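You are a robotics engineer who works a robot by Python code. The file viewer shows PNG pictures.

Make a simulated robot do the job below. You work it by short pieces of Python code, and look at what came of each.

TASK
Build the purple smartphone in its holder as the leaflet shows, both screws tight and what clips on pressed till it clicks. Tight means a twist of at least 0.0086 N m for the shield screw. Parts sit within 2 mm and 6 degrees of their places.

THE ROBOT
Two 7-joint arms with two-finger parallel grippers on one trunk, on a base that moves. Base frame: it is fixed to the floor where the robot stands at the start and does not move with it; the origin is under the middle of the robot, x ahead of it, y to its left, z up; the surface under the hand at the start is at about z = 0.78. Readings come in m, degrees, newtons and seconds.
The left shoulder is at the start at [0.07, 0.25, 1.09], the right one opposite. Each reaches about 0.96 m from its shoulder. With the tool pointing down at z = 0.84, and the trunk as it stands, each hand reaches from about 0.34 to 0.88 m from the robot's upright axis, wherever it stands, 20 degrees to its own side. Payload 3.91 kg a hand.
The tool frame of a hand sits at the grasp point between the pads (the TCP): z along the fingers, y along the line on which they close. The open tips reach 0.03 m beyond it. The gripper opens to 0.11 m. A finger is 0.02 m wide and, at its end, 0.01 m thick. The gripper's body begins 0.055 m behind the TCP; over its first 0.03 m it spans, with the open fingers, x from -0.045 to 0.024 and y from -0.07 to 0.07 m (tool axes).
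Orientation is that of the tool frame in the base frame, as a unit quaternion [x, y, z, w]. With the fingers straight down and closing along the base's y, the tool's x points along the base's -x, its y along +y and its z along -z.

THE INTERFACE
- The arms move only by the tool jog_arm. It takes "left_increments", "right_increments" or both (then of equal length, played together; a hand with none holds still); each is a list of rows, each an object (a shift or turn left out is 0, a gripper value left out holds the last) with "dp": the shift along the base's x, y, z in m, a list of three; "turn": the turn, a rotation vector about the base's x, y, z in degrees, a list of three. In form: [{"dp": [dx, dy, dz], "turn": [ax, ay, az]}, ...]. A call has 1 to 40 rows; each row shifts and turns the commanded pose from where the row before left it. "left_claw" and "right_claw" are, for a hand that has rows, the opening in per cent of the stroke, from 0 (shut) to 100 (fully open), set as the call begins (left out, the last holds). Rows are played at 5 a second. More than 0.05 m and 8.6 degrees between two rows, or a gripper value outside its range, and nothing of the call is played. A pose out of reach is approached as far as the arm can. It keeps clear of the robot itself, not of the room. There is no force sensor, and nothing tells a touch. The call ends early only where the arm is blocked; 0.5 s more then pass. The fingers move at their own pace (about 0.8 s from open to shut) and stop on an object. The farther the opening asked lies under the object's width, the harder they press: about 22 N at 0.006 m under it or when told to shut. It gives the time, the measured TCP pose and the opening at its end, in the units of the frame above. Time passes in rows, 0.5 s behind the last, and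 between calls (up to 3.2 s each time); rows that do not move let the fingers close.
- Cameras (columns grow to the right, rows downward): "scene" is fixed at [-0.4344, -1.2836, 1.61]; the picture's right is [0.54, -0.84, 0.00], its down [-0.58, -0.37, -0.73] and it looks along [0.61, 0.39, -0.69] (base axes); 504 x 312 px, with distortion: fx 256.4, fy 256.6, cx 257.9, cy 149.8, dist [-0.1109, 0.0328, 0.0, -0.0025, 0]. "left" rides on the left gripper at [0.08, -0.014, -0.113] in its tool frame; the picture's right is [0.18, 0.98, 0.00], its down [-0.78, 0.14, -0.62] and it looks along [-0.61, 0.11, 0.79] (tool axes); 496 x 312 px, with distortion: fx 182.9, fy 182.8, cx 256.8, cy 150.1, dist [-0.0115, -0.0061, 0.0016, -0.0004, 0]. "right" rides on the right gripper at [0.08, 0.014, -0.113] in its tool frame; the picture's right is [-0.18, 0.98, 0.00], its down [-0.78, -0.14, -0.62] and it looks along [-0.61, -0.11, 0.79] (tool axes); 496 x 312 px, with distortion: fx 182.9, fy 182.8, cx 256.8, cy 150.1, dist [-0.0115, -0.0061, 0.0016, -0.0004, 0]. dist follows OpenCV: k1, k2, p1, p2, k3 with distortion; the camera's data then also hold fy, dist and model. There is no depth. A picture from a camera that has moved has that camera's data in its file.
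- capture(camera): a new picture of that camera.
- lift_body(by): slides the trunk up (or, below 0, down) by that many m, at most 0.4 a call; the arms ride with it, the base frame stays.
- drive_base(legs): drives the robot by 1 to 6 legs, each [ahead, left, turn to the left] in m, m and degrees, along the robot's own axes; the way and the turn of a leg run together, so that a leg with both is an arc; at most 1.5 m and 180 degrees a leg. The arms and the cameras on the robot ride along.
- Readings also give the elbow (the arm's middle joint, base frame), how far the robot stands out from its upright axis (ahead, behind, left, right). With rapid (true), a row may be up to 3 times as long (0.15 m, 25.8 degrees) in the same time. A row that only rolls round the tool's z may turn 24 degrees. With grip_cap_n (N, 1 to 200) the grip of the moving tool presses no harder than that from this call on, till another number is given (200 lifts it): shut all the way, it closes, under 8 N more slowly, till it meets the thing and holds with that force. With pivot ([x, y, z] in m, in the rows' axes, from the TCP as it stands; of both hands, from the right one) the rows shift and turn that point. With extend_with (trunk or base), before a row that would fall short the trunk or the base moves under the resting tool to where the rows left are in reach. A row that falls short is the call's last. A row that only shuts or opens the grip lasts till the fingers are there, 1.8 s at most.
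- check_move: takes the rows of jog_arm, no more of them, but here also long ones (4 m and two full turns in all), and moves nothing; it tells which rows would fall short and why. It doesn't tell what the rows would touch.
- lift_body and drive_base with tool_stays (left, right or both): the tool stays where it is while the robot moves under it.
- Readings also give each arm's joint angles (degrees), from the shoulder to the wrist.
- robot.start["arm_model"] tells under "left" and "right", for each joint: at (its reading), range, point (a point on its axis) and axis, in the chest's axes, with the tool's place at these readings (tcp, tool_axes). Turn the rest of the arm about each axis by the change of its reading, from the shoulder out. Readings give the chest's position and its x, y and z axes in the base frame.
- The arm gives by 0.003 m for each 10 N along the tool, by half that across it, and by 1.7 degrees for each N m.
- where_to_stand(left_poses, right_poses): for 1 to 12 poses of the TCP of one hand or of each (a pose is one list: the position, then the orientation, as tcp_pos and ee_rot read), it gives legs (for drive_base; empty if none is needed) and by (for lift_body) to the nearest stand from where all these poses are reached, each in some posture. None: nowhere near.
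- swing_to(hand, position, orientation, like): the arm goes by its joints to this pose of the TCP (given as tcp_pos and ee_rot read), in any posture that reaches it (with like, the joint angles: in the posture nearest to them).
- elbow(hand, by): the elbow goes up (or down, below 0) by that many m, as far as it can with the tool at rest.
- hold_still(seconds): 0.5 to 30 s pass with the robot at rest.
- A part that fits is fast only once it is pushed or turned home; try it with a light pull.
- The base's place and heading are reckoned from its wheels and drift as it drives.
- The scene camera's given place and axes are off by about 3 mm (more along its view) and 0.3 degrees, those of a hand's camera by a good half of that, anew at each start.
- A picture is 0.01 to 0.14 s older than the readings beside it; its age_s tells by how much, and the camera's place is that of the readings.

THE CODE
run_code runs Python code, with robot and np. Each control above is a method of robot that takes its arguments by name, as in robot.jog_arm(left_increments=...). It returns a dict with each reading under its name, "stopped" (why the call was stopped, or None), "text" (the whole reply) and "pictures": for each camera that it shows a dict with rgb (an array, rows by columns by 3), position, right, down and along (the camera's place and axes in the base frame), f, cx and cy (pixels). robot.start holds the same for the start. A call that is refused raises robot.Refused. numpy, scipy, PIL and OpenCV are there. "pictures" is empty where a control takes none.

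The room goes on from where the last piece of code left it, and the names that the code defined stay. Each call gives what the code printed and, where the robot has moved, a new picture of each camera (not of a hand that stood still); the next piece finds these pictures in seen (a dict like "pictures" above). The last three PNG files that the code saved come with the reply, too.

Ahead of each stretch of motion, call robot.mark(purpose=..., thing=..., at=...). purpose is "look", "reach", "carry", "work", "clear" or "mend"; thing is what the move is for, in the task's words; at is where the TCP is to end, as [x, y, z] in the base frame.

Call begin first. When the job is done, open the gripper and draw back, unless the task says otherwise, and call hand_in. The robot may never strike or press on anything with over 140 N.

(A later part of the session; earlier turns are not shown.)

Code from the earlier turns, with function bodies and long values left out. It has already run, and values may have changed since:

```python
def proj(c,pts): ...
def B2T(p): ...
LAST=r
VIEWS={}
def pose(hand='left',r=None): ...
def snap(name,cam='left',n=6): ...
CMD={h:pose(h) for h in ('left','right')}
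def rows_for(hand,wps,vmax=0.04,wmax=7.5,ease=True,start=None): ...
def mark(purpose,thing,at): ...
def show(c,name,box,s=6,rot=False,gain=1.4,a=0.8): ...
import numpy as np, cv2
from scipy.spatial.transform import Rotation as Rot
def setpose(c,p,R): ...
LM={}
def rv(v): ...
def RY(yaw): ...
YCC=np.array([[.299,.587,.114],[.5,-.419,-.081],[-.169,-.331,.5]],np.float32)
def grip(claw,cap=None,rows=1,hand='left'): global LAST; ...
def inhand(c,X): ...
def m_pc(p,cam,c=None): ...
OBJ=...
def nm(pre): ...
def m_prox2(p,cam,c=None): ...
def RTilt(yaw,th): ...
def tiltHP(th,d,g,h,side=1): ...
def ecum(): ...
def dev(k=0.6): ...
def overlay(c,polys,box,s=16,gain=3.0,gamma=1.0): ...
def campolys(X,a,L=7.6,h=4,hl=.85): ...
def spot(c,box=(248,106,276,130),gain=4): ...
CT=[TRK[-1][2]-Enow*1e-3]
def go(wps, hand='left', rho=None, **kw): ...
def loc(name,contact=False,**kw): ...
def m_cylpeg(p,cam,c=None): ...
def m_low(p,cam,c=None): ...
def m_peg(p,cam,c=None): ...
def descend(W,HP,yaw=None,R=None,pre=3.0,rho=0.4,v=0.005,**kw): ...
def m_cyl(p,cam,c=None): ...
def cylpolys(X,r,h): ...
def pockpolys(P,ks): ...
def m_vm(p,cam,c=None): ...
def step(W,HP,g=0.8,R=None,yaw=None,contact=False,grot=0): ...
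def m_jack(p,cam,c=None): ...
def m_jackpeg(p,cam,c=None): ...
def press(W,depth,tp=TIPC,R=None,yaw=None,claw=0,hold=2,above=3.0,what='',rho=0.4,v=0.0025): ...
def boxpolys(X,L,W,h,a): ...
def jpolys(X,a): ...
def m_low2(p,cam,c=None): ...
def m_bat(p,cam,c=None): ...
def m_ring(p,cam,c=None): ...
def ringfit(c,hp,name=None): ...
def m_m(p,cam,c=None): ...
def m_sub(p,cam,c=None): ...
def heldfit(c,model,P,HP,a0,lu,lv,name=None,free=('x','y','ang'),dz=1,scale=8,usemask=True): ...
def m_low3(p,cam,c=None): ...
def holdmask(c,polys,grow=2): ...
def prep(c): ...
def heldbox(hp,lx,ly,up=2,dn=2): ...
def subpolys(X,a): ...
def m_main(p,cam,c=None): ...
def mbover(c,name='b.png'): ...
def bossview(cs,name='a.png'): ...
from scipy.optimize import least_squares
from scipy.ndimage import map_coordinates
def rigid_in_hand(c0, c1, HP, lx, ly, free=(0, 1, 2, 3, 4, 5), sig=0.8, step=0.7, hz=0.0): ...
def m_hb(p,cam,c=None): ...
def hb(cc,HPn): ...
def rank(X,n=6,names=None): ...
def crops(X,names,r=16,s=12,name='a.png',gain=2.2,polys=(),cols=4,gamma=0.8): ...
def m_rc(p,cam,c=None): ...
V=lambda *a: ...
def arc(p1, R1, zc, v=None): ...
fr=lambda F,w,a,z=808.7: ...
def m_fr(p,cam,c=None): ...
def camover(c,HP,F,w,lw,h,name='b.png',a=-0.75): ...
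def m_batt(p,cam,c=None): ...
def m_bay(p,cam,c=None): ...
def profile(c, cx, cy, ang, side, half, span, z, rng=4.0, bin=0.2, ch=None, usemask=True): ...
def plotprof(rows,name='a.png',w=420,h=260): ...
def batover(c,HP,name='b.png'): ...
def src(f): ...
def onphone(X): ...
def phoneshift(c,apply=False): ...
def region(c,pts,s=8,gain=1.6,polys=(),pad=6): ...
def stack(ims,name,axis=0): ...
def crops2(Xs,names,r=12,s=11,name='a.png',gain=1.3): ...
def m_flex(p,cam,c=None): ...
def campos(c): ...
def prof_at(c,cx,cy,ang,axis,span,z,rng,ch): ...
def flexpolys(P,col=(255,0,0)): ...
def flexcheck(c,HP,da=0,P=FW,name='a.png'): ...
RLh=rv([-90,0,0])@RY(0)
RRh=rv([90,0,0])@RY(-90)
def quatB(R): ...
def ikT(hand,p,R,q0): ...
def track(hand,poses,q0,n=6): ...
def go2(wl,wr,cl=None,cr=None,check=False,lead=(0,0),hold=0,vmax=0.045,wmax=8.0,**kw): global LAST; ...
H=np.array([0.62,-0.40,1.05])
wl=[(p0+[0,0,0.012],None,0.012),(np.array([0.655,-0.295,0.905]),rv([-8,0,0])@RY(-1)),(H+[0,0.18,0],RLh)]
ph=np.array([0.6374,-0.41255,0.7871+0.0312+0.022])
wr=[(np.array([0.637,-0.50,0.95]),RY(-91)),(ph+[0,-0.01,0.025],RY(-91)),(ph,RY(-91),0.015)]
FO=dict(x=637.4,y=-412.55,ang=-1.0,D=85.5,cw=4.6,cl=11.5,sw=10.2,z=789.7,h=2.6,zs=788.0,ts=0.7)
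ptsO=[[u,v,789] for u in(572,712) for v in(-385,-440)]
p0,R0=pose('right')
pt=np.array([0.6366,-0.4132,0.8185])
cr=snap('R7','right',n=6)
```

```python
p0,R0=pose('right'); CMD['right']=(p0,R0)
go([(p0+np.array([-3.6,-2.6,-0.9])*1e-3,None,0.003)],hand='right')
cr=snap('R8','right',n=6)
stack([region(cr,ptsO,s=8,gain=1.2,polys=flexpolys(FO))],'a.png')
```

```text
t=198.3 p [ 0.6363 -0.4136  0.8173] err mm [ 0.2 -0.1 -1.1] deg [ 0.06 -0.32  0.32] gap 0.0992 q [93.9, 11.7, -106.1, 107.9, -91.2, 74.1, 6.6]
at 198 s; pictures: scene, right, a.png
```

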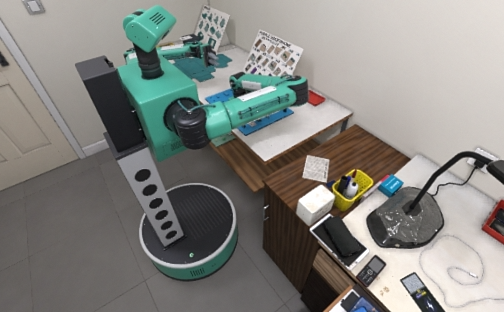

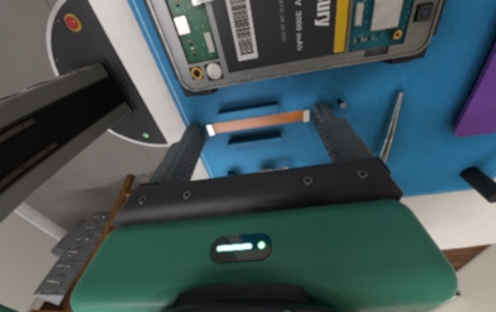

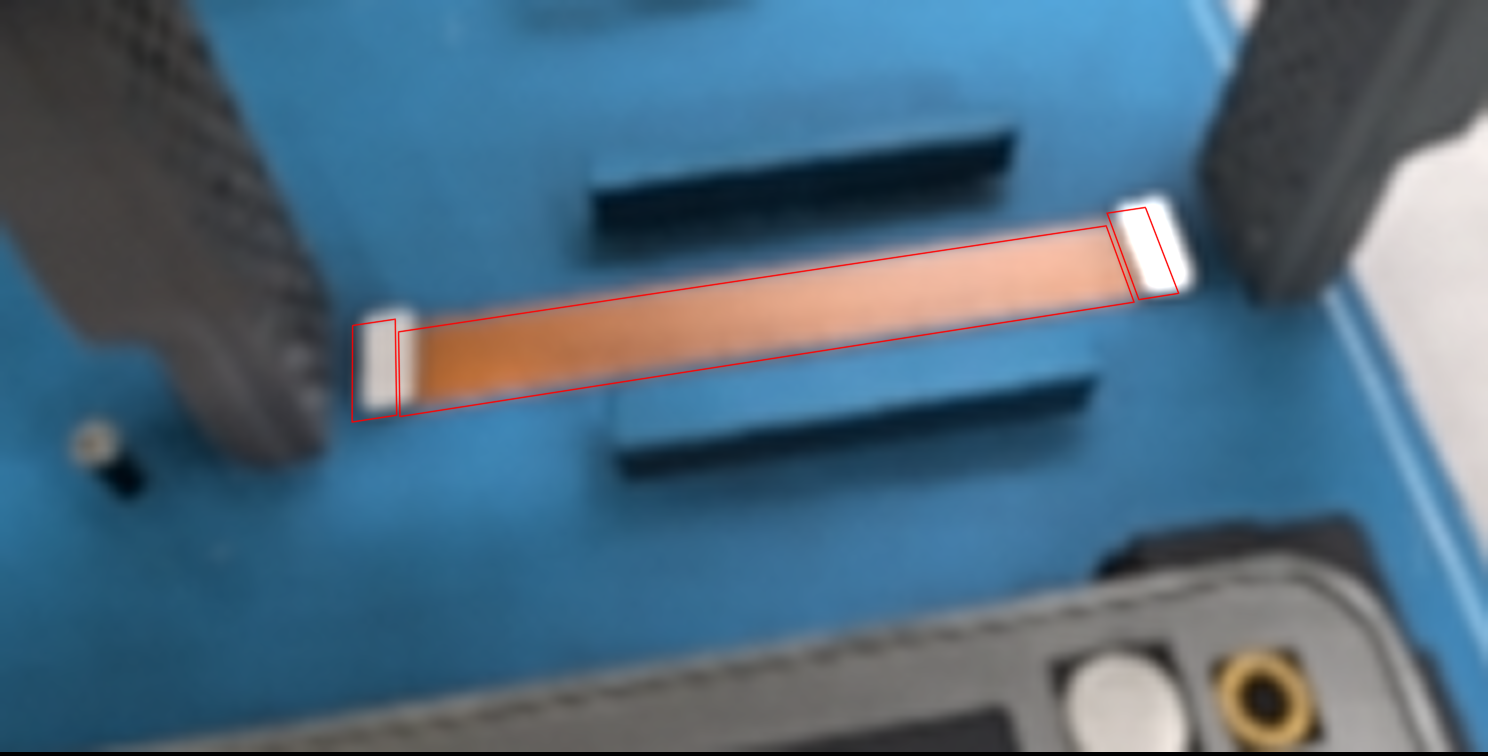

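```python
LM['flexO']['on']=False; OBJ.pop('flexO')
grip(0,cap=7,hand='right')
cr=snap('R9','right',n=6); print(pose('right')[0]*1e3)
stack([region(cr,ptsO,s=8,gain=1.2)],'a.png')
```

```text
t=199.3 gap 0.0901 None
[ 635.26863039 -413.88569345  818.9       ]
at 199 s; pictures: scene, right, a.png
```

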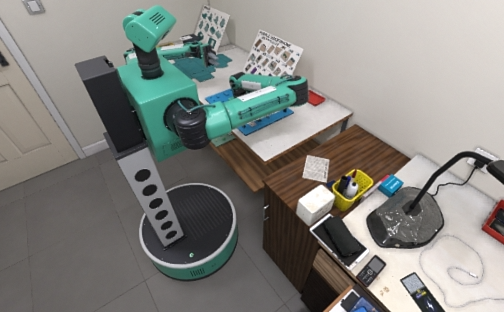

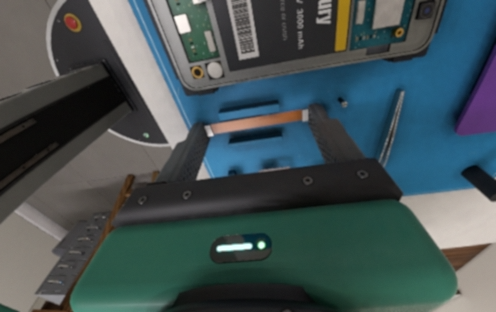

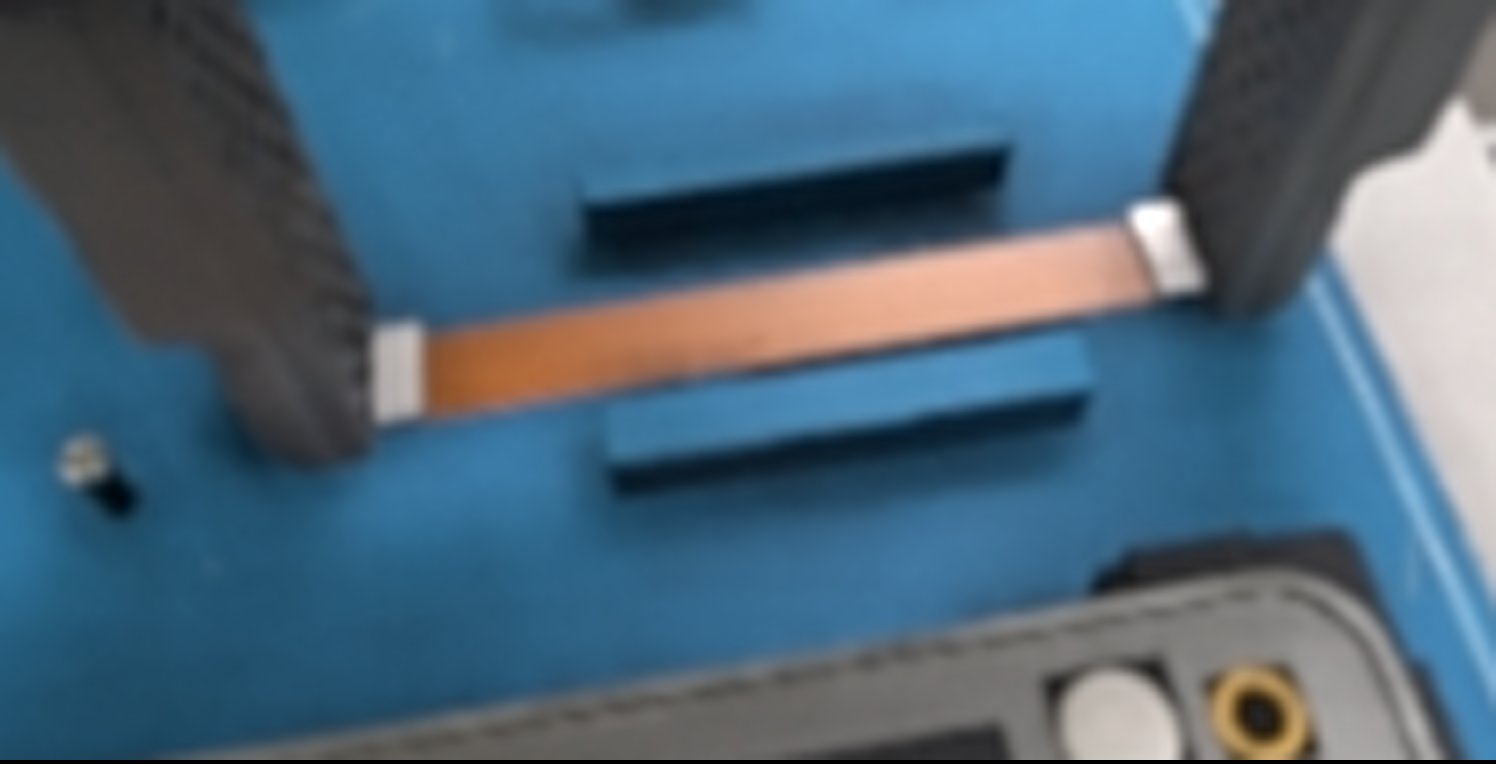

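```python
RLh2=rv([0,18,0])@RLh; RRh2=rv([0,18,0])@RRh
p0,R0=CMD['right']
wr=[(p0+[0,0,0.012],None,0.008),(p0+[0,-0.005,0.06],None),(H-[0,0.031,0],RRh2)]
wl=[(H+[0,0.031+0.045,0],RLh2,0.02)]
x=go2(wl,wr,check=True,lead=(11,0))
```

```text
17 every row is in reach
at 199 s; pictures: scene
```

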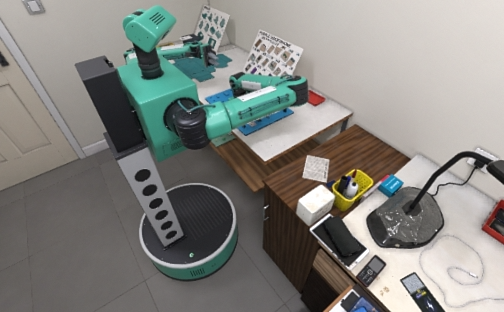

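```python
mark('carry','orange flex cable (turn it over)',H-[0,0.031,0])
go2(wl,wr,lead=(11,0))
c=prep(snap('ho1',n=6)); cr=snap('R10','right',n=4)
show(c,'a.png',(170,20,350,200),s=6,rot=True,gain=1.3)
print(c['p'],c['R'],pose('right'))
```

```text
left t=203.7 p [ 622.  -327.3 1050.5] err [ 2.  -3.3  0.5] [-0.14  0.4   0.3 ] gap 0.0192 q [43.0, 63.6, -41.8, 128.1, -32.4, 38.1, -137.3] elbow [0.39 0.14 0.96]
right t=203.7 p [ 616.7 -431.7 1047.8] err [-3.3 -0.7 -2.2] [-0.08 -0.01 -0.4 ] gap 0.0901 q [63.4, 43.6, -67.2, 128.6, -67.8, 17.6, -16.0] elbow [ 0.53 -0.97  0.96]
[ 0.62251091 -0.327283    1.05132672] [[-0.94871736 -0.3160921   0.00459903]
 [-0.00400457 -0.00253018 -0.99998878]
 [ 0.31610019 -0.94872514  0.00113462]] (array([ 0.61674286, -0.43169597,  1.0478    ]), array([[ 0.30887326,  0.95107762,  0.00697612],
       [-0.0008116 , -0.0070712 ,  0.99997467],
       [ 0.95110286, -0.3088711 , -0.00141221]]))
at 204 s; pictures: scene, right, left, a.png
```

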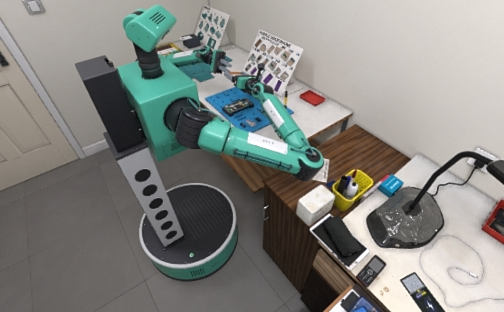

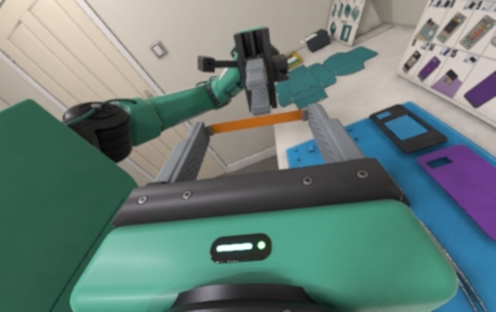

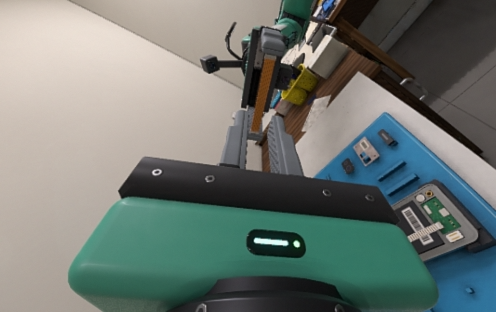

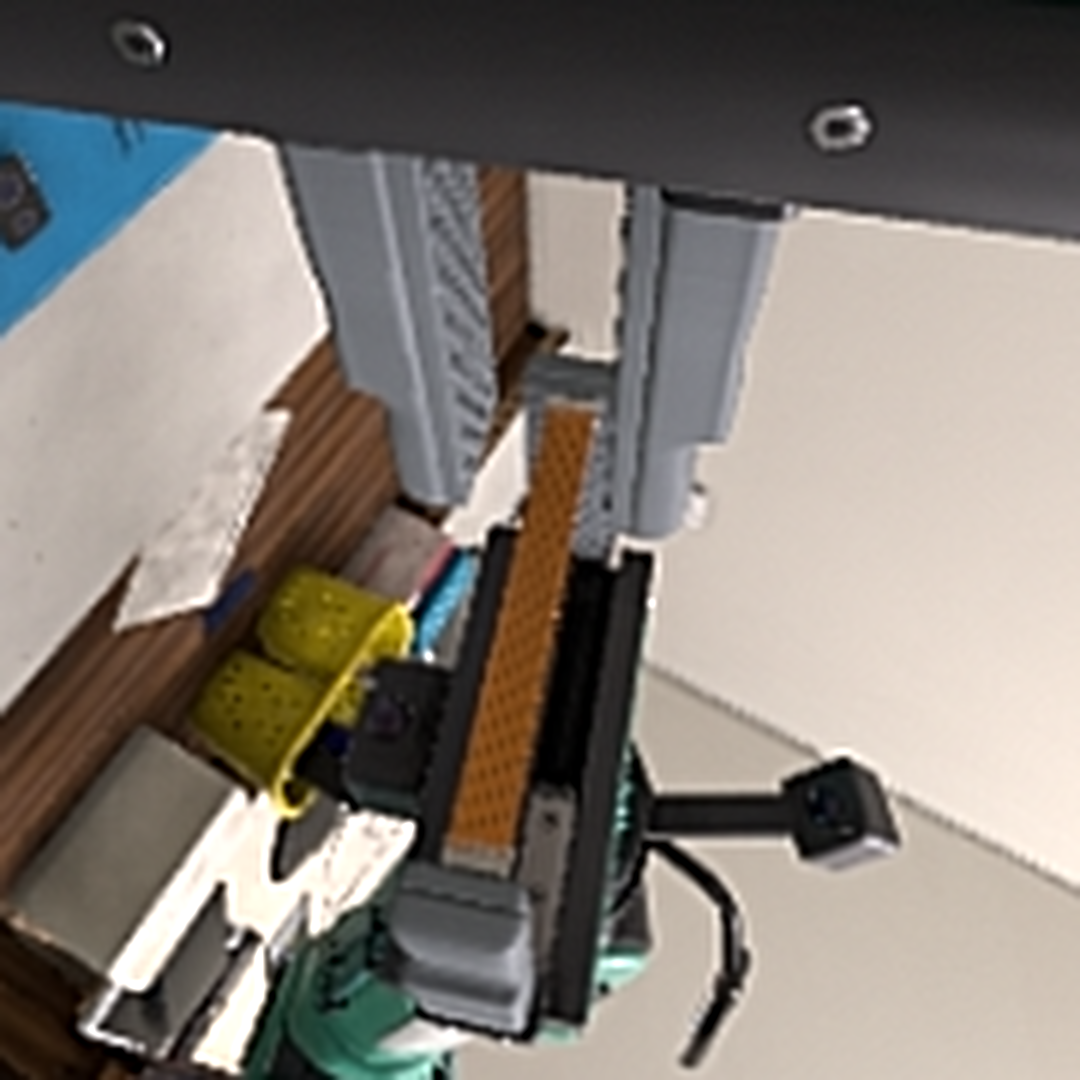

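```python
def toolproj(c,P): return proj(c,(c['p']*1e3+np.asarray(P,float)@c['R'].T)*1e-3)
def strip_fit(c,C0,rot0=(0,0,0),sw=10.2,half=42.75,xs=None,pri=(3,3,3,3,0.4,3),ends=(1,1),name='a.png'):
    # pose of the orange strip's top face in the tool frame, from its edges
    f=c['f32']; O=cv2.GaussianBlur((f[...,0]-f[...,2])/(f.sum(2)+40)*100,(0,0),0.5)
    x=np.r_[C0,rot0].astype(float); x0=x.copy()
    T=lambda x,P:np.asarray(P,float)@Rot.from_rotvec(x[3:],degrees=True).as_matrix().T+x[:3]
    xs=np.arange(-39,40,2.0) if xs is None else xs
    for it in range(5):
        obs=[]
        cand=[([a,s*sw/2,0],[0,s,0]) for a in xs for s in(-1,1)]+[([s*half,b,0],[s,0,0]) for s,on in zip((1,-1),ends) if on for b in np.arange(-3.5,3.6,1)]
        for P,n in cand:
            P=np.array(P,float); n=np.array(n,float); ts=np.arange(-3.5,3.51,0.1)*(1 if n[1] else 1.3)
            uv=toolproj(c,T(x,P+ts[:,None]*n)); v=map_coordinates(O,[uv[:,1],uv[:,0]],order=1)
            hi=v[:8].mean(); lo=v[-8:].mean()
            if hi-lo<12: continue
            k=np.where((v[:-1]>=(hi+lo)/2)&(v[1:]<(hi+lo)/2))[0]
            if len(k)!=1: continue
            k=k[0]; fr_=(v[k]-(hi+lo)/2)/(v[k]-v[k+1]); obs.append((P,n,uv[k]+(uv[k+1]-uv[k])*fr_))
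        def res(y):
            r=[]
            for P,n,uv in obs:
                t=np.cross(n,[0,0,1]); a,b=toolproj(c,T(y[:6],[P+n*y[6],P+n*y[6]+t])); d=(b-a)/np.linalg.norm(b-a); r.append((d[0]*(uv-a)[1]-d[1]*(uv-a)[0])/0.25)
            return np.r_[r,(y[:6]-x0)/np.array(pri),y[6]/0.3]
        r=least_squares(res,np.r_[x,0],loss='soft_l1'); x=r.x[:6]
    sd=np.sqrt(np.diag(np.linalg.inv(r.jac.T@r.jac)))
    print('centre',x[:3].round(2),'rot',x[3:].round(2),'grow %.2f'%r.x[6],'sd',sd.round(2),'n',len(obs),'ends',sum(1 for o in obs if o[1][0]>0),sum(1 for o in obs if o[1][0]<0))
    W=lambda P:c['p']*1e3+T(x,P)@c['R'].T
    polys=[(W([[-half,-sw/2,0],[half,-sw/2,0],[half,sw/2,0],[-half,sw/2,0]]),(255,0,0)),(W([[-45.05,-5.75,0],[45.05,-5.75,0],[45.05,5.75,0],[-45.05,5.75,0]]),(0,255,255))]
    pts=W([[a,b,0] for a in(-52,52) for b in(-18,18)])
    if name: stack([region(c,pts,s=10,gain=1.5,polys=polys),region(c,pts,s=10,gain=1.5)],name,axis=1)
    return x
pr,Rr=pose('right'); C0=inhand(c,pr*1e3+Rr@np.array([0,0,30.7])); print(C0, Rot.from_matrix(c['R'].T@Rr@RRh.T@RLh).as_rotvec(degrees=True))
rot0=Rot.from_matrix(c['R'].T@Rr@RRh.T@RLh).as_rotvec(degrees=True)
x=strip_fit(c,C0,rot0)
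```

```text
[ 4.43575037  5.32906659 73.68333253] [-0.19213812  0.63497065  0.43517776]
centre [ 2.41  2.99 75.98] rot [ 1.24  6.05 -0.28] grow 0.60 sd [1.22 0.37 3.73 2.69 1.78 0.31 0.15] n 96 ends 8 8
at 204 s; pictures: a.png
```

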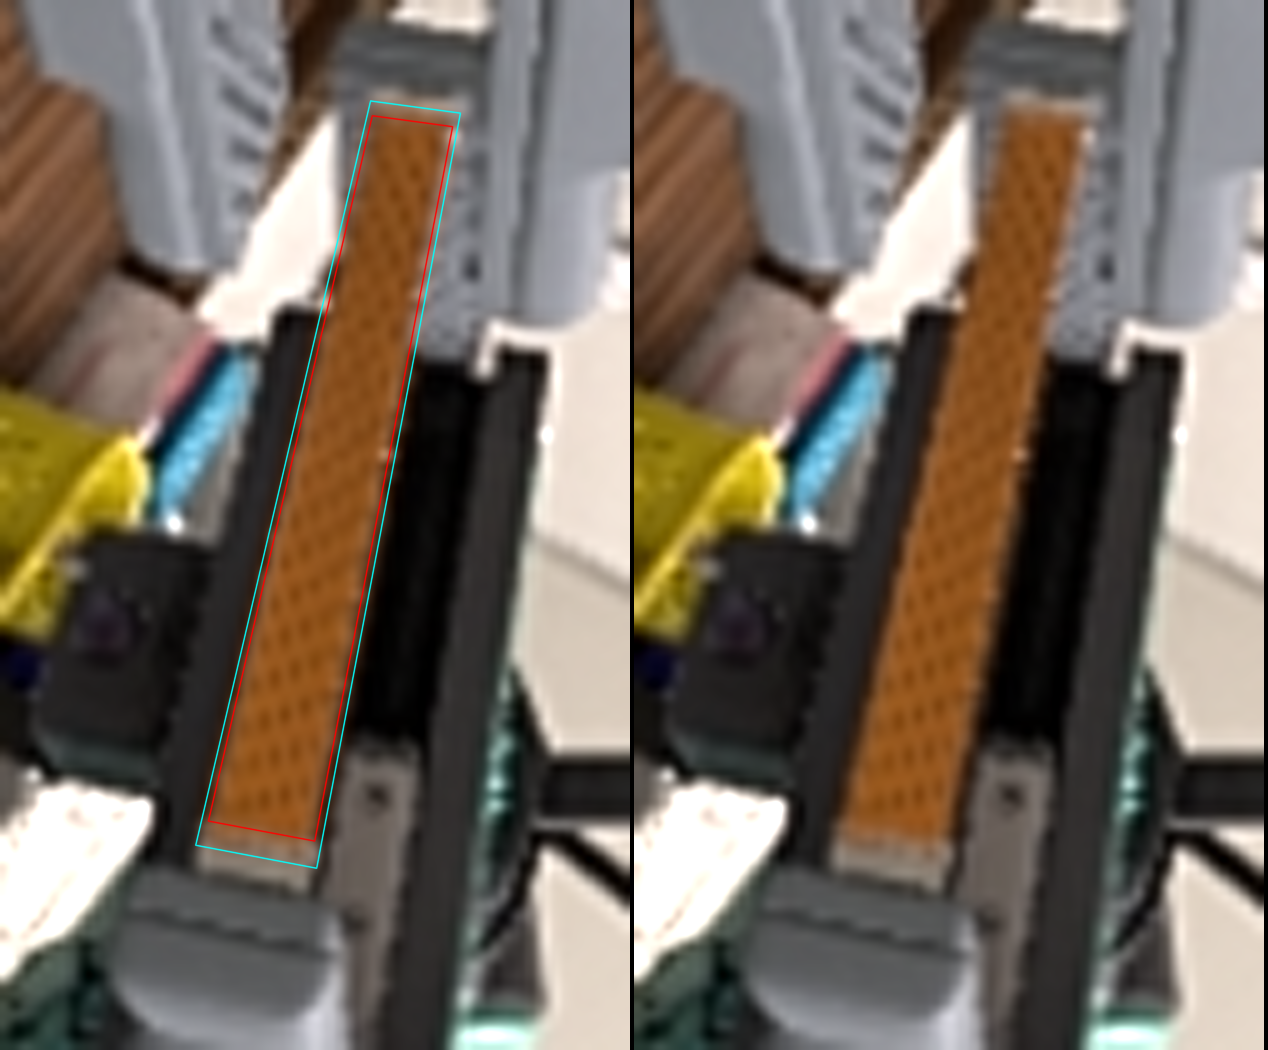

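```python
def toolview(c):
    d=dict(c); setpose(d,np.array([0,0,1.0]),RY(0)); return d   # world u=-x, v=y, z=1000-z_tool
d=toolview(c); print(proj(d,np.array([-10,5,1000-70])*1e-3),toolproj(c,[10,5,70]))
def stripprof(c,C,ang=0):
    d=toolview(c); cx,cy,z=-C[0],C[1],1000-C[2]; k=dict(usemask=False)
    return [('near end',profile(d,cx,cy,ang,'-u',44,(-3.5,3.5),z,rng=5,**k),44,5),('far end',profile(d,cx,cy,ang,'+u',44,(-3.5,3.5),z,rng=5,**k),44,5),('v near',profile(d,cx,cy,ang,'+v',0,(-38,-25),z,rng=9,**k),0,9),('v far',profile(d,cx,cy,ang,'+v',0,(5,20),z,rng=9,**k),0,9)]
rows=[stripprof(c,[3.5,2.8,74])]
rr=[]
for lab,(n,Y),a,b in rows[0]: rr.append((lab,(n,Y),a,b))
d=toolview(c); k=dict(usemask=False,ch=[1,0,-1])
rows.append([('near end R-B',profile(d,-3.5,2.8,0,'-u',44,(-3.5,3.5),926,rng=5,**k),44,5),('far end',profile(d,-3.5,2.8,0,'+u',44,(-3.5,3.5),926,rng=5,**k),44,5),('v near',profile(d,-3.5,2.8,0,'+v',0,(-38,-25),926,rng=9,**k),0,9),('v far',profile(d,-3.5,2.8,0,'+v',0,(25,38),926,rng=9,**k),0,9)])
plotprof(rows,'b.png')
show(cr,'a.png',(180,30,340,170),s=7,rot=True,gain=1.3)
```

```text
[264.12231043  95.8014276 ] [264.12231043  95.8014276 ]
at 204 s; pictures: b.png, a.png
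```

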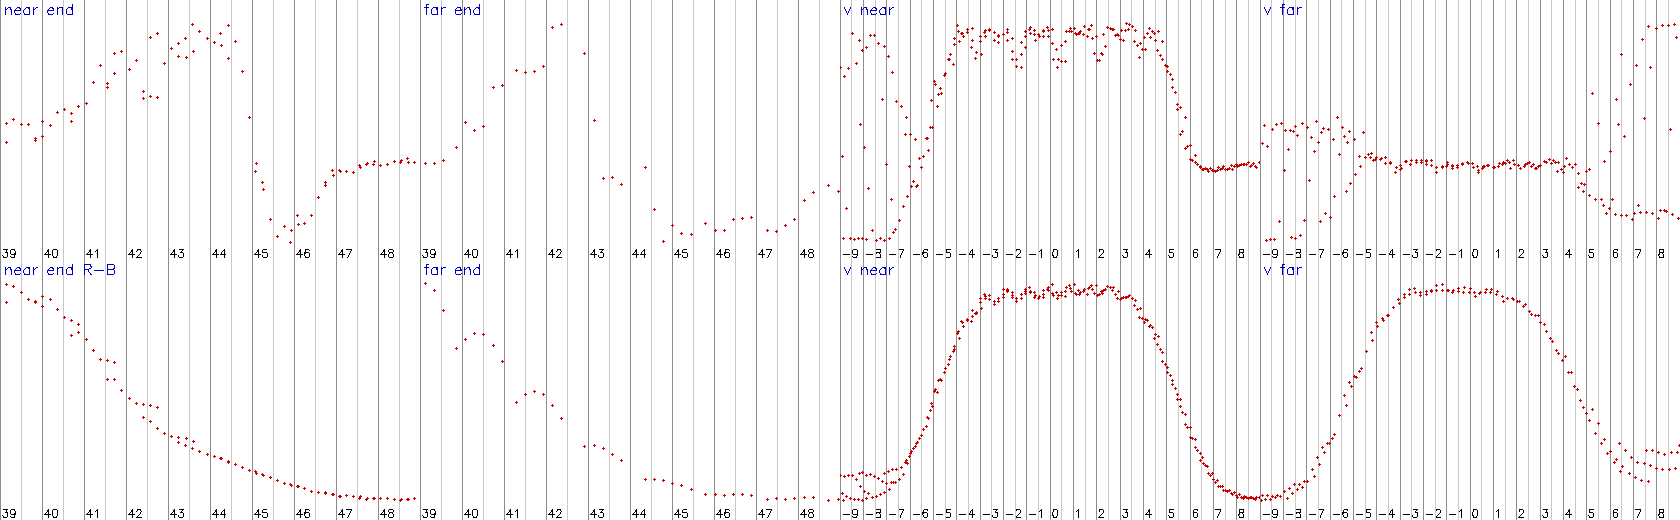

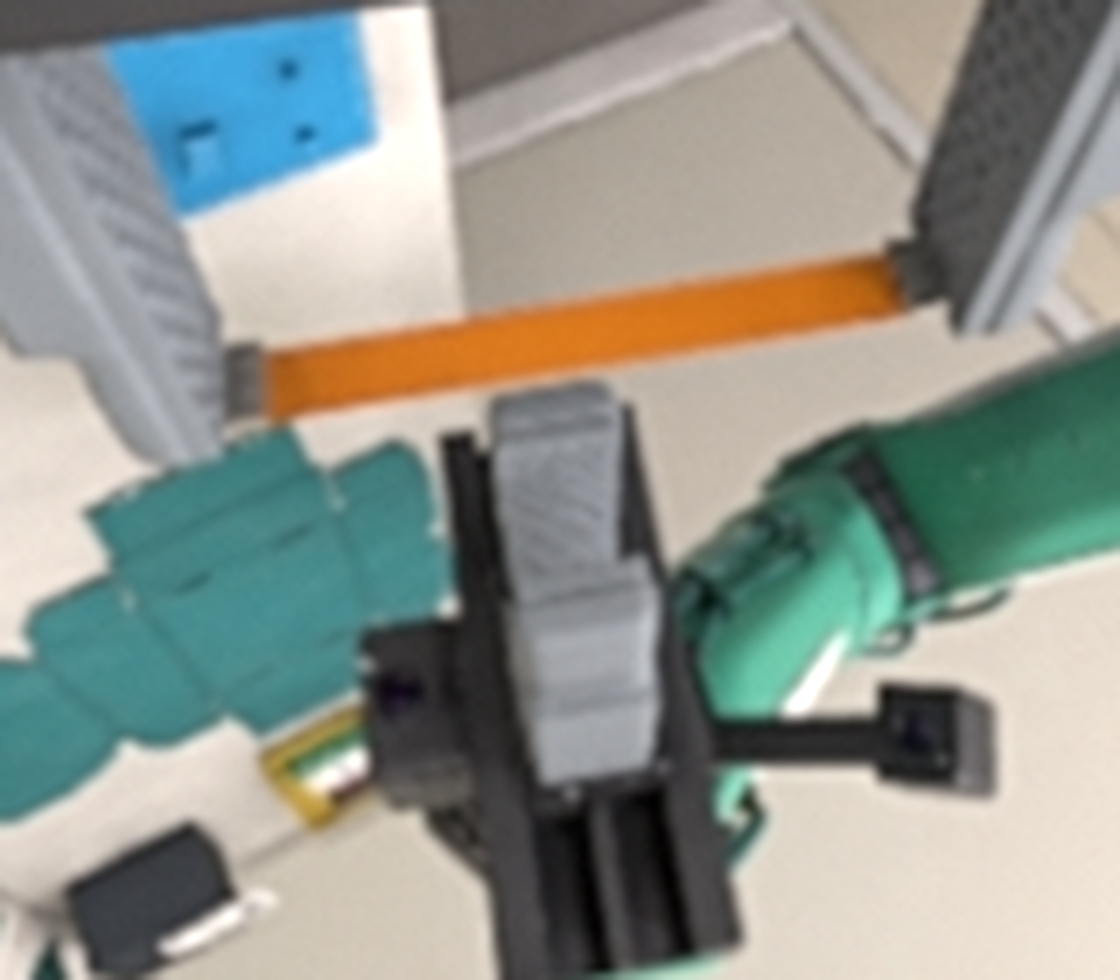

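```python
def toolmove(hand,d,rot=(0,0,0),v=0.01,pre=None,**kw):
    p0,R0=CMD[hand]; R1=R0@rv(rot); p1=p0+R0@np.array(d,float)*1e-3
    w=[(p1,R1,v)] if pre is None else [(p1-R0@np.array([0,0,pre])*1e-3,R1,v),(p1,None,0.003)]
    return go(w,hand=hand,**kw)
x=toolmove('left',[2.9,2.8,39],[-0.15,0.55,0.4],v=0.012,pre=3,check=True)
mark('reach','orange flex cable (from the right hand)',H+[0,0.03,0])
toolmove('left',[2.9,2.8,39],[-0.15,0.55,0.4],v=0.012,pre=3)
c=prep(snap('ho2',n=6)); cr=snap('R11','right',n=6)
def relread(c):
    pr,Rr=pose('right'); C0=inhand(c,pr*1e3+Rr@np.array([0,0,30.7])); r=Rot.from_matrix(c['R'].T@Rr@RRh.T@RLh).as_rotvec(degrees=True); print('by readings',C0.round(2),r.round(2)); return C0,r
relread(c)
def stripview(c,C,rot=(0,0,0),name='a.png',sw=10.2,half=42.75):
    W=lambda P:c['p']*1e3+(np.asarray(P,float)@rv(rot).T+np.array(C))@c['R'].T
    polys=[(W([[-half,-sw/2,0],[half,-sw/2,0],[half,sw/2,0],[-half,sw/2,0]]),(255,0,0)),(W([[-45.05,-5.75,0],[45.05,-5.75,0],[45.05,5.75,0],[-45.05,5.75,0]]),(0,255,255))]
    pts=W([[a,b,0] for a in(-52,52) for b in(-18,18)])
    stack([region(c,pts,s=10,gain=1.5,polys=polys),region(c,pts,s=10,gain=1.5)],name,axis=1)
stripview(c,[0,0.1,38]); plotprof([stripprof(c,[0,0.1,38])],'b.png')
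show(cr,'c.png',(190,70,330,160),s=10,rot=True,gain=1.3)
```

```text
5 every row is in reach
t=205.1 p [ 0.6155 -0.3629  1.0484] err mm [-0.9  0.1  0.2] deg [-0.15  0.39  0.15] gap 0.0192 q [47.8, 59.7, -47.9, 129.5, -37.5, 33.5, -133.6]
by readings [-1.09  0.66 38.29] [-0.02 -0.21 -0.01]
at 205 s; pictures: scene, left, a.png, b.png, c.png
```

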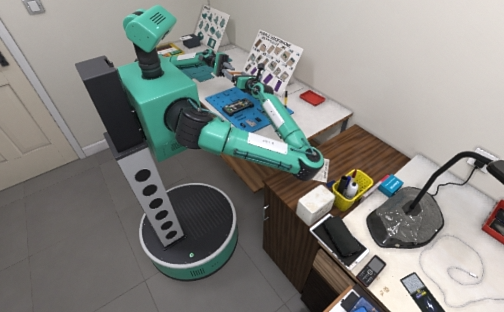

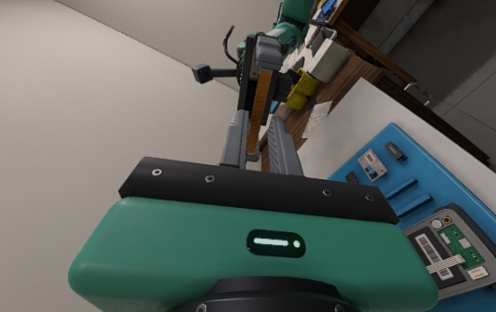

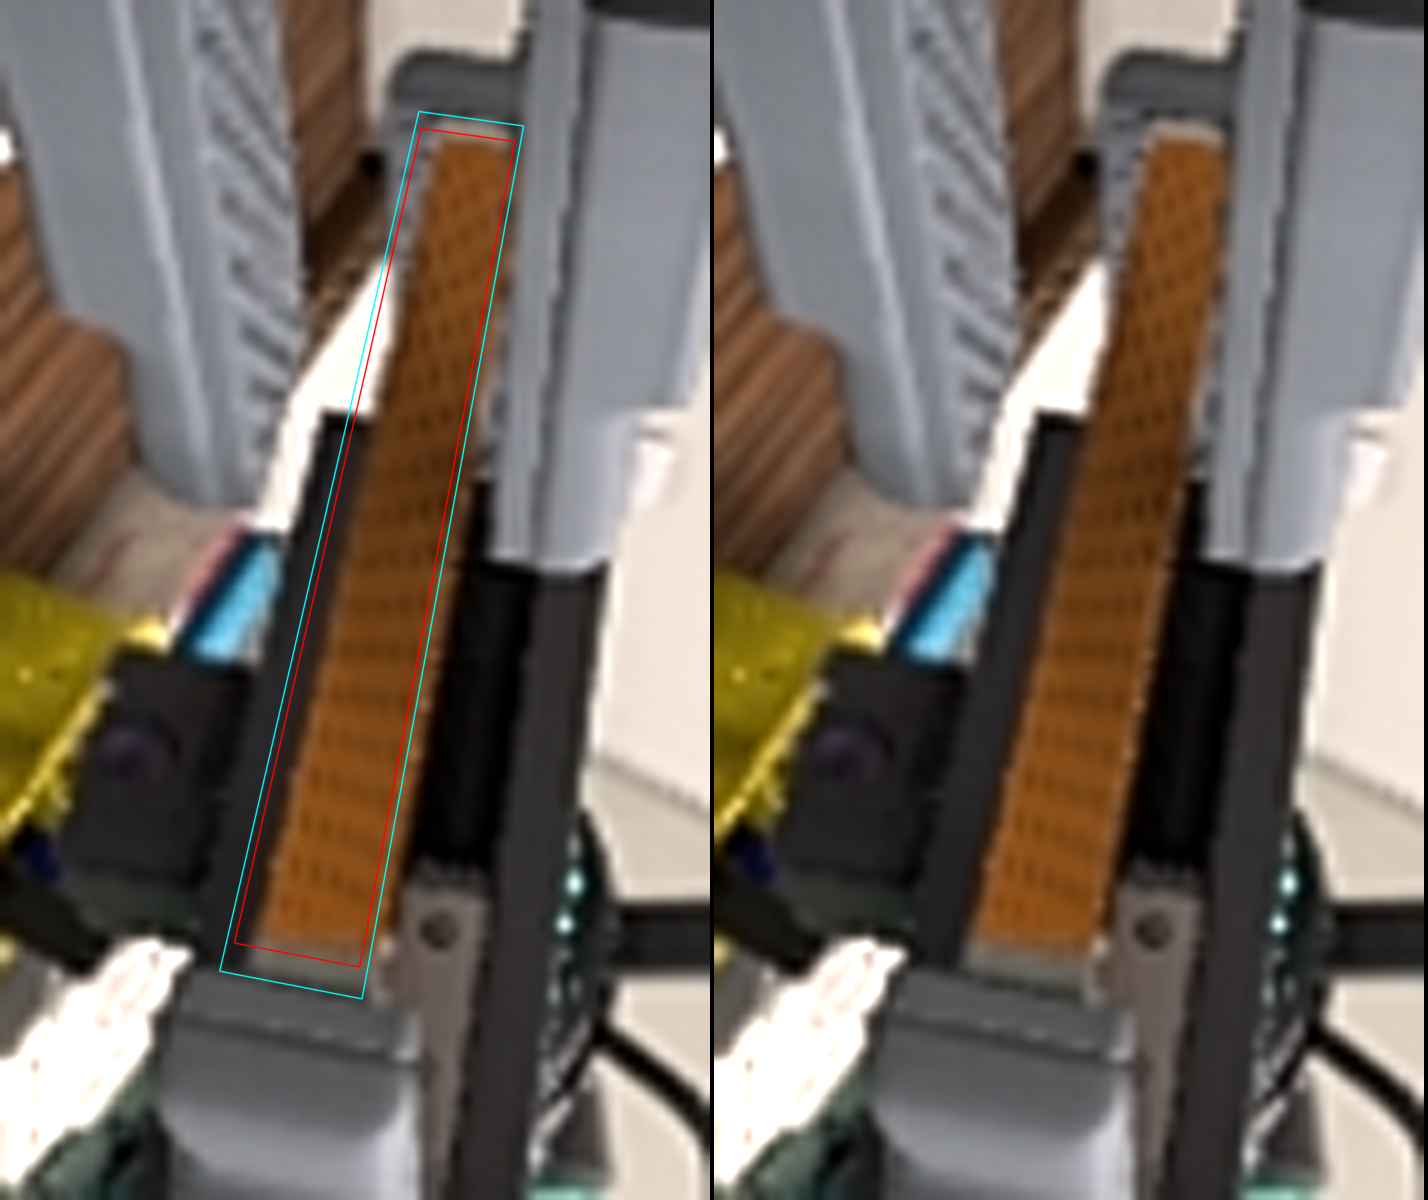

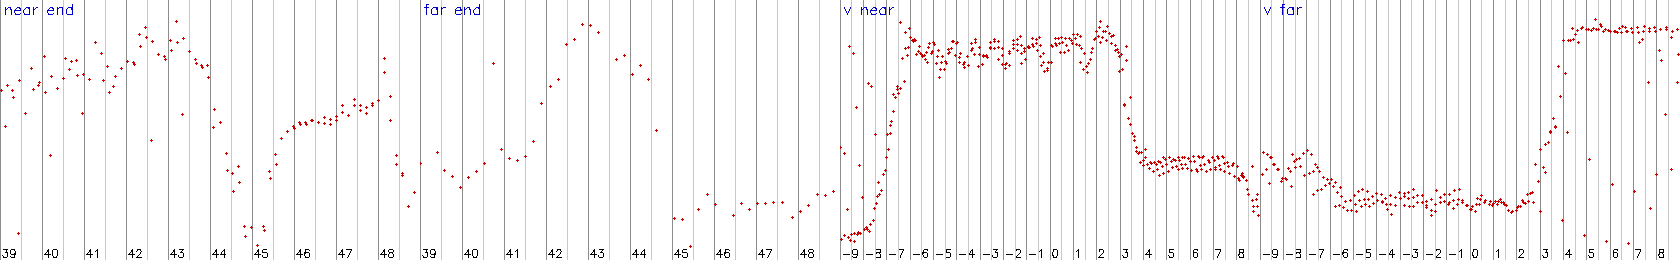

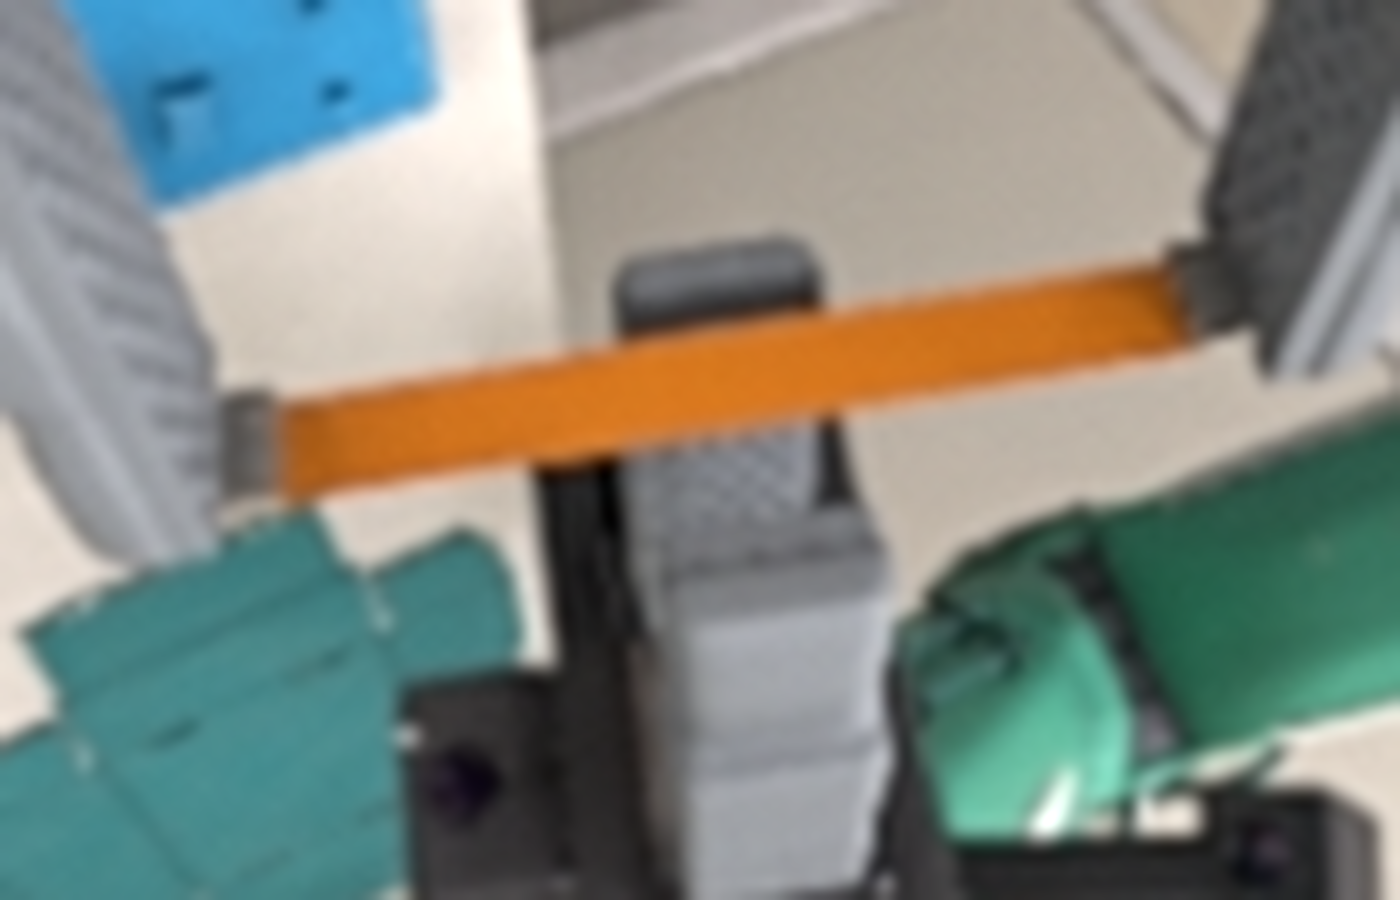

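```python
toolmove('left',[0,-1.7,9.5],[0,-0.1,0.0],v=0.004)
c=prep(snap('ho3',n=6)); cr=snap('R12','right',n=6); relread(c)
stripview(c,[0,0.1,30]); plotprof([stripprof(c,[0,0.1,30])],'b.png')
show(cr,'c.png',(230,95,290,145),s=20,rot=True,gain=1.4)
```

```text
t=206.1 p [ 0.6164 -0.3718  1.0493] err mm [-0.4  0.7 -0.6] deg [-0.18  0.39  0.05] gap 0.0192 q [49.1, 58.6, -49.2, 129.7, -39.1, 32.4, -132.1]
by readings [-1.08  1.86 30.07] [ 0.02 -0.2   0.01]
at 206 s; pictures: scene, left, a.png, b.png, c.png
```

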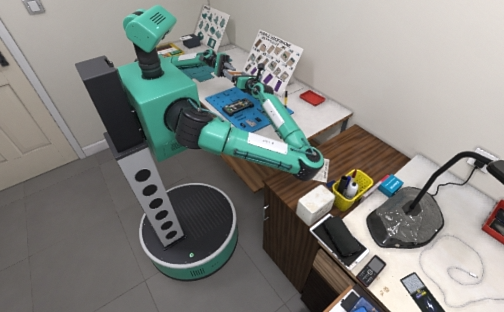

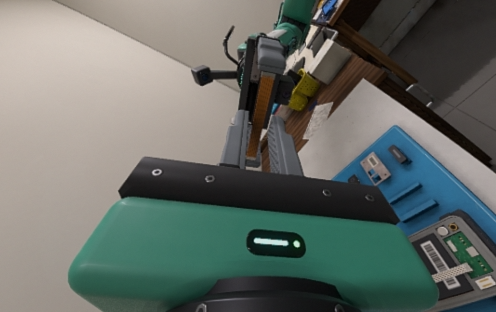

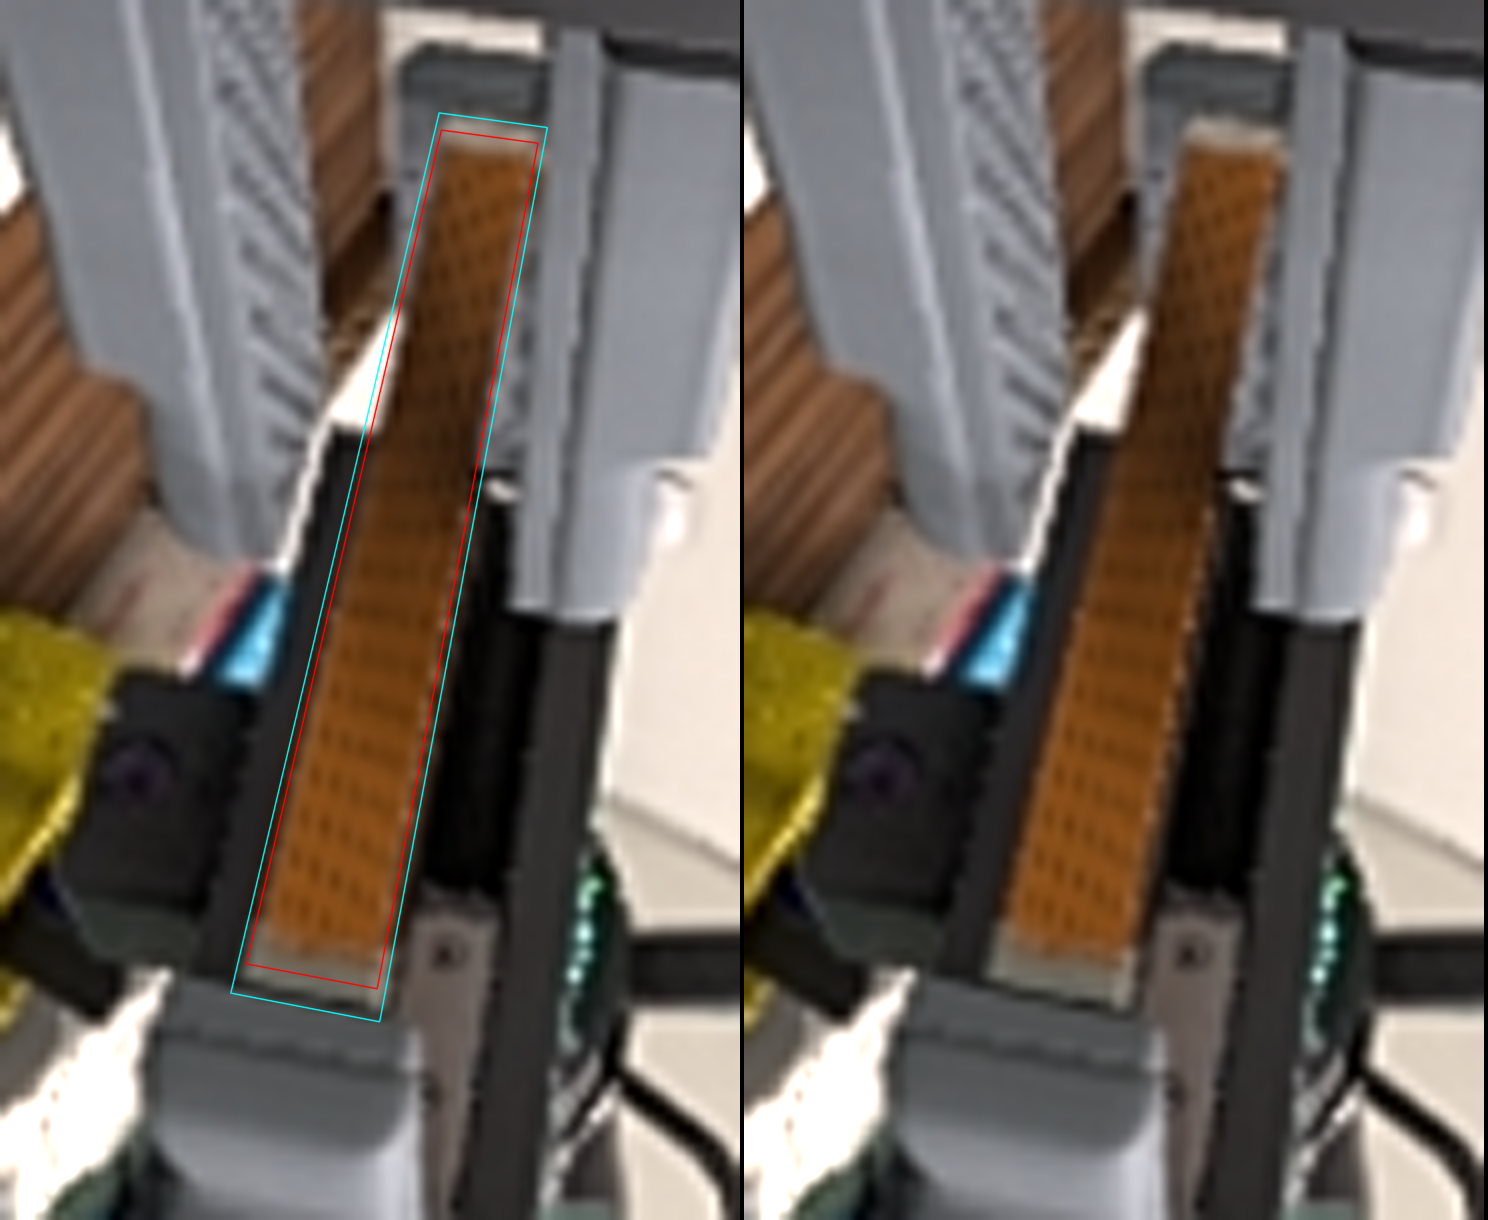

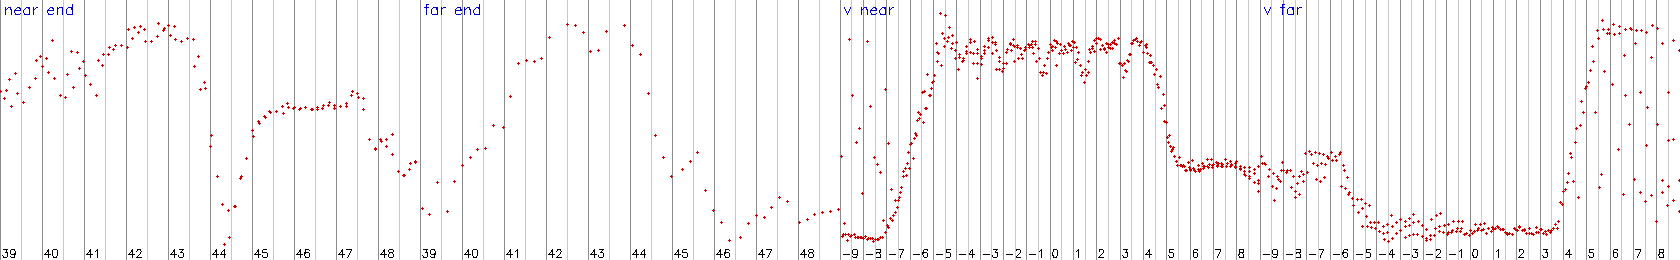

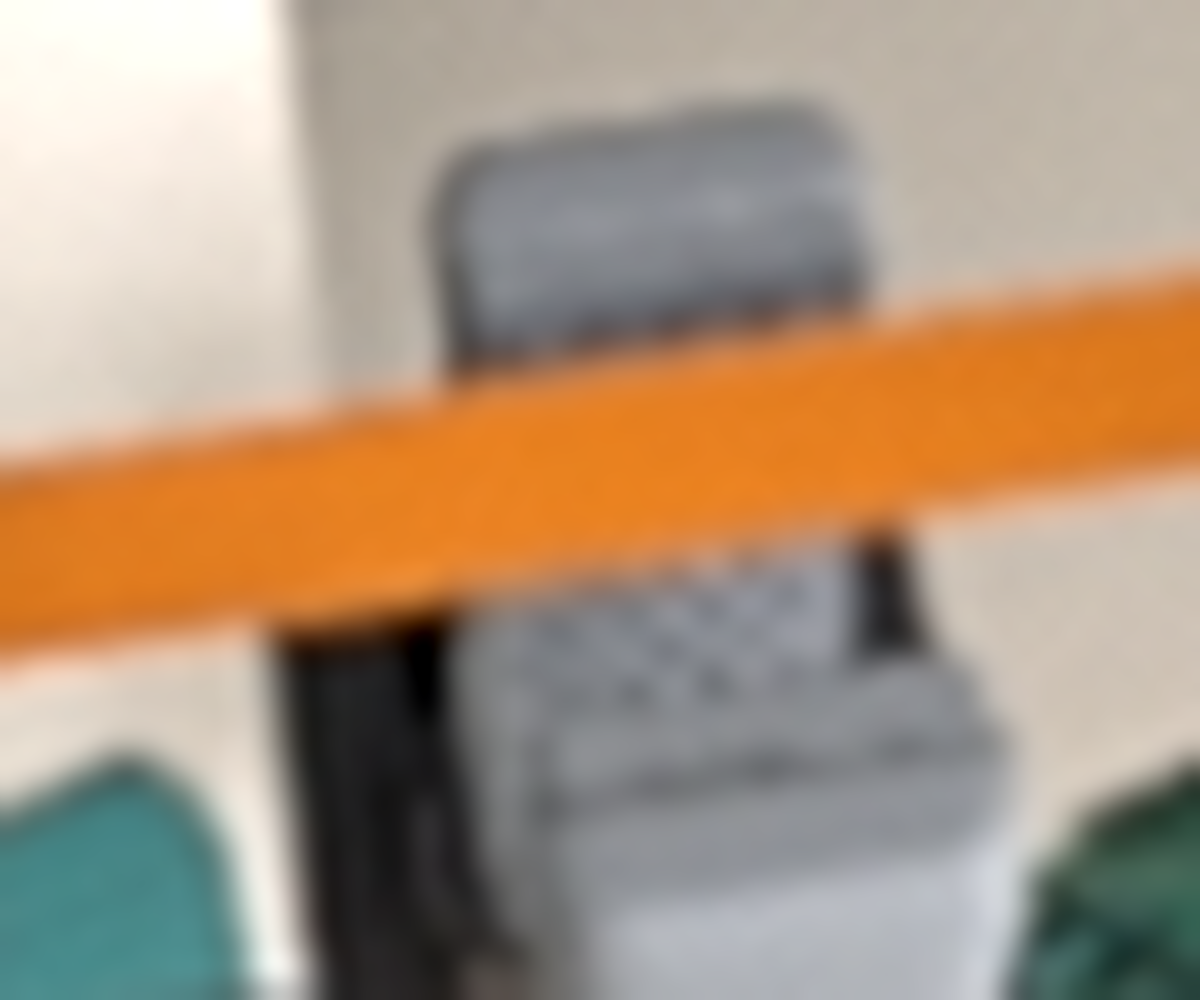

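```python
toolmove('left',[0,-0.3,3.5],v=0.003)
c=prep(snap('ho4',n=6)); cr=snap('R13','right',n=8); relread(c)
stripview(c,[0,0.1,30]); 
def rprof(cr,y0=-5,y1=5):
    # right camera: brightness along the right tool's x, on the plane z=30 of that tool
    pr,Rr=cr['tcp'],cr['Rt']; xs=np.arange(-24,24,0.1); out=[]
    for ys in (np.arange(y0,y1,0.5),np.arange(16,24,0.5)):
        P=np.array([[x,y,30] for x in xs for y in ys]); uv=proj(cr,pr+P@Rr.T*1e-3)
        out.append([map_coordinates(cr['f32']@np.array(ch,float),[uv[:,1],uv[:,0]],order=3).reshape(len(xs),-1).mean(1) for ch in (YCC[0],[0,0,1])])
    return [('Y mid',(xs,out[0][0]),0,24),('B mid',(xs,out[0][1]),0,24)]
plotprof([rprof(VIEWS[k]) for k in ('R11','R12','R13')],'b.png',w=800,h=300)
show(cr,'c.png',(230,95,290,145),s=20,rot=True,gain=1.4)
```

```text
t=206.7 p [ 0.6179 -0.3753  1.0491] err mm [ 1.1  0.7 -1. ] deg [-0.18  0.39  0.05] gap 0.0192 q [49.5, 58.2, -49.8, 129.7, -39.7, 31.9, -131.5]
by readings [-1.01  2.06 25.72] [-0.1  -0.04  0.05]
at 207 s; pictures: scene, left, a.png, b.png, c.png
```

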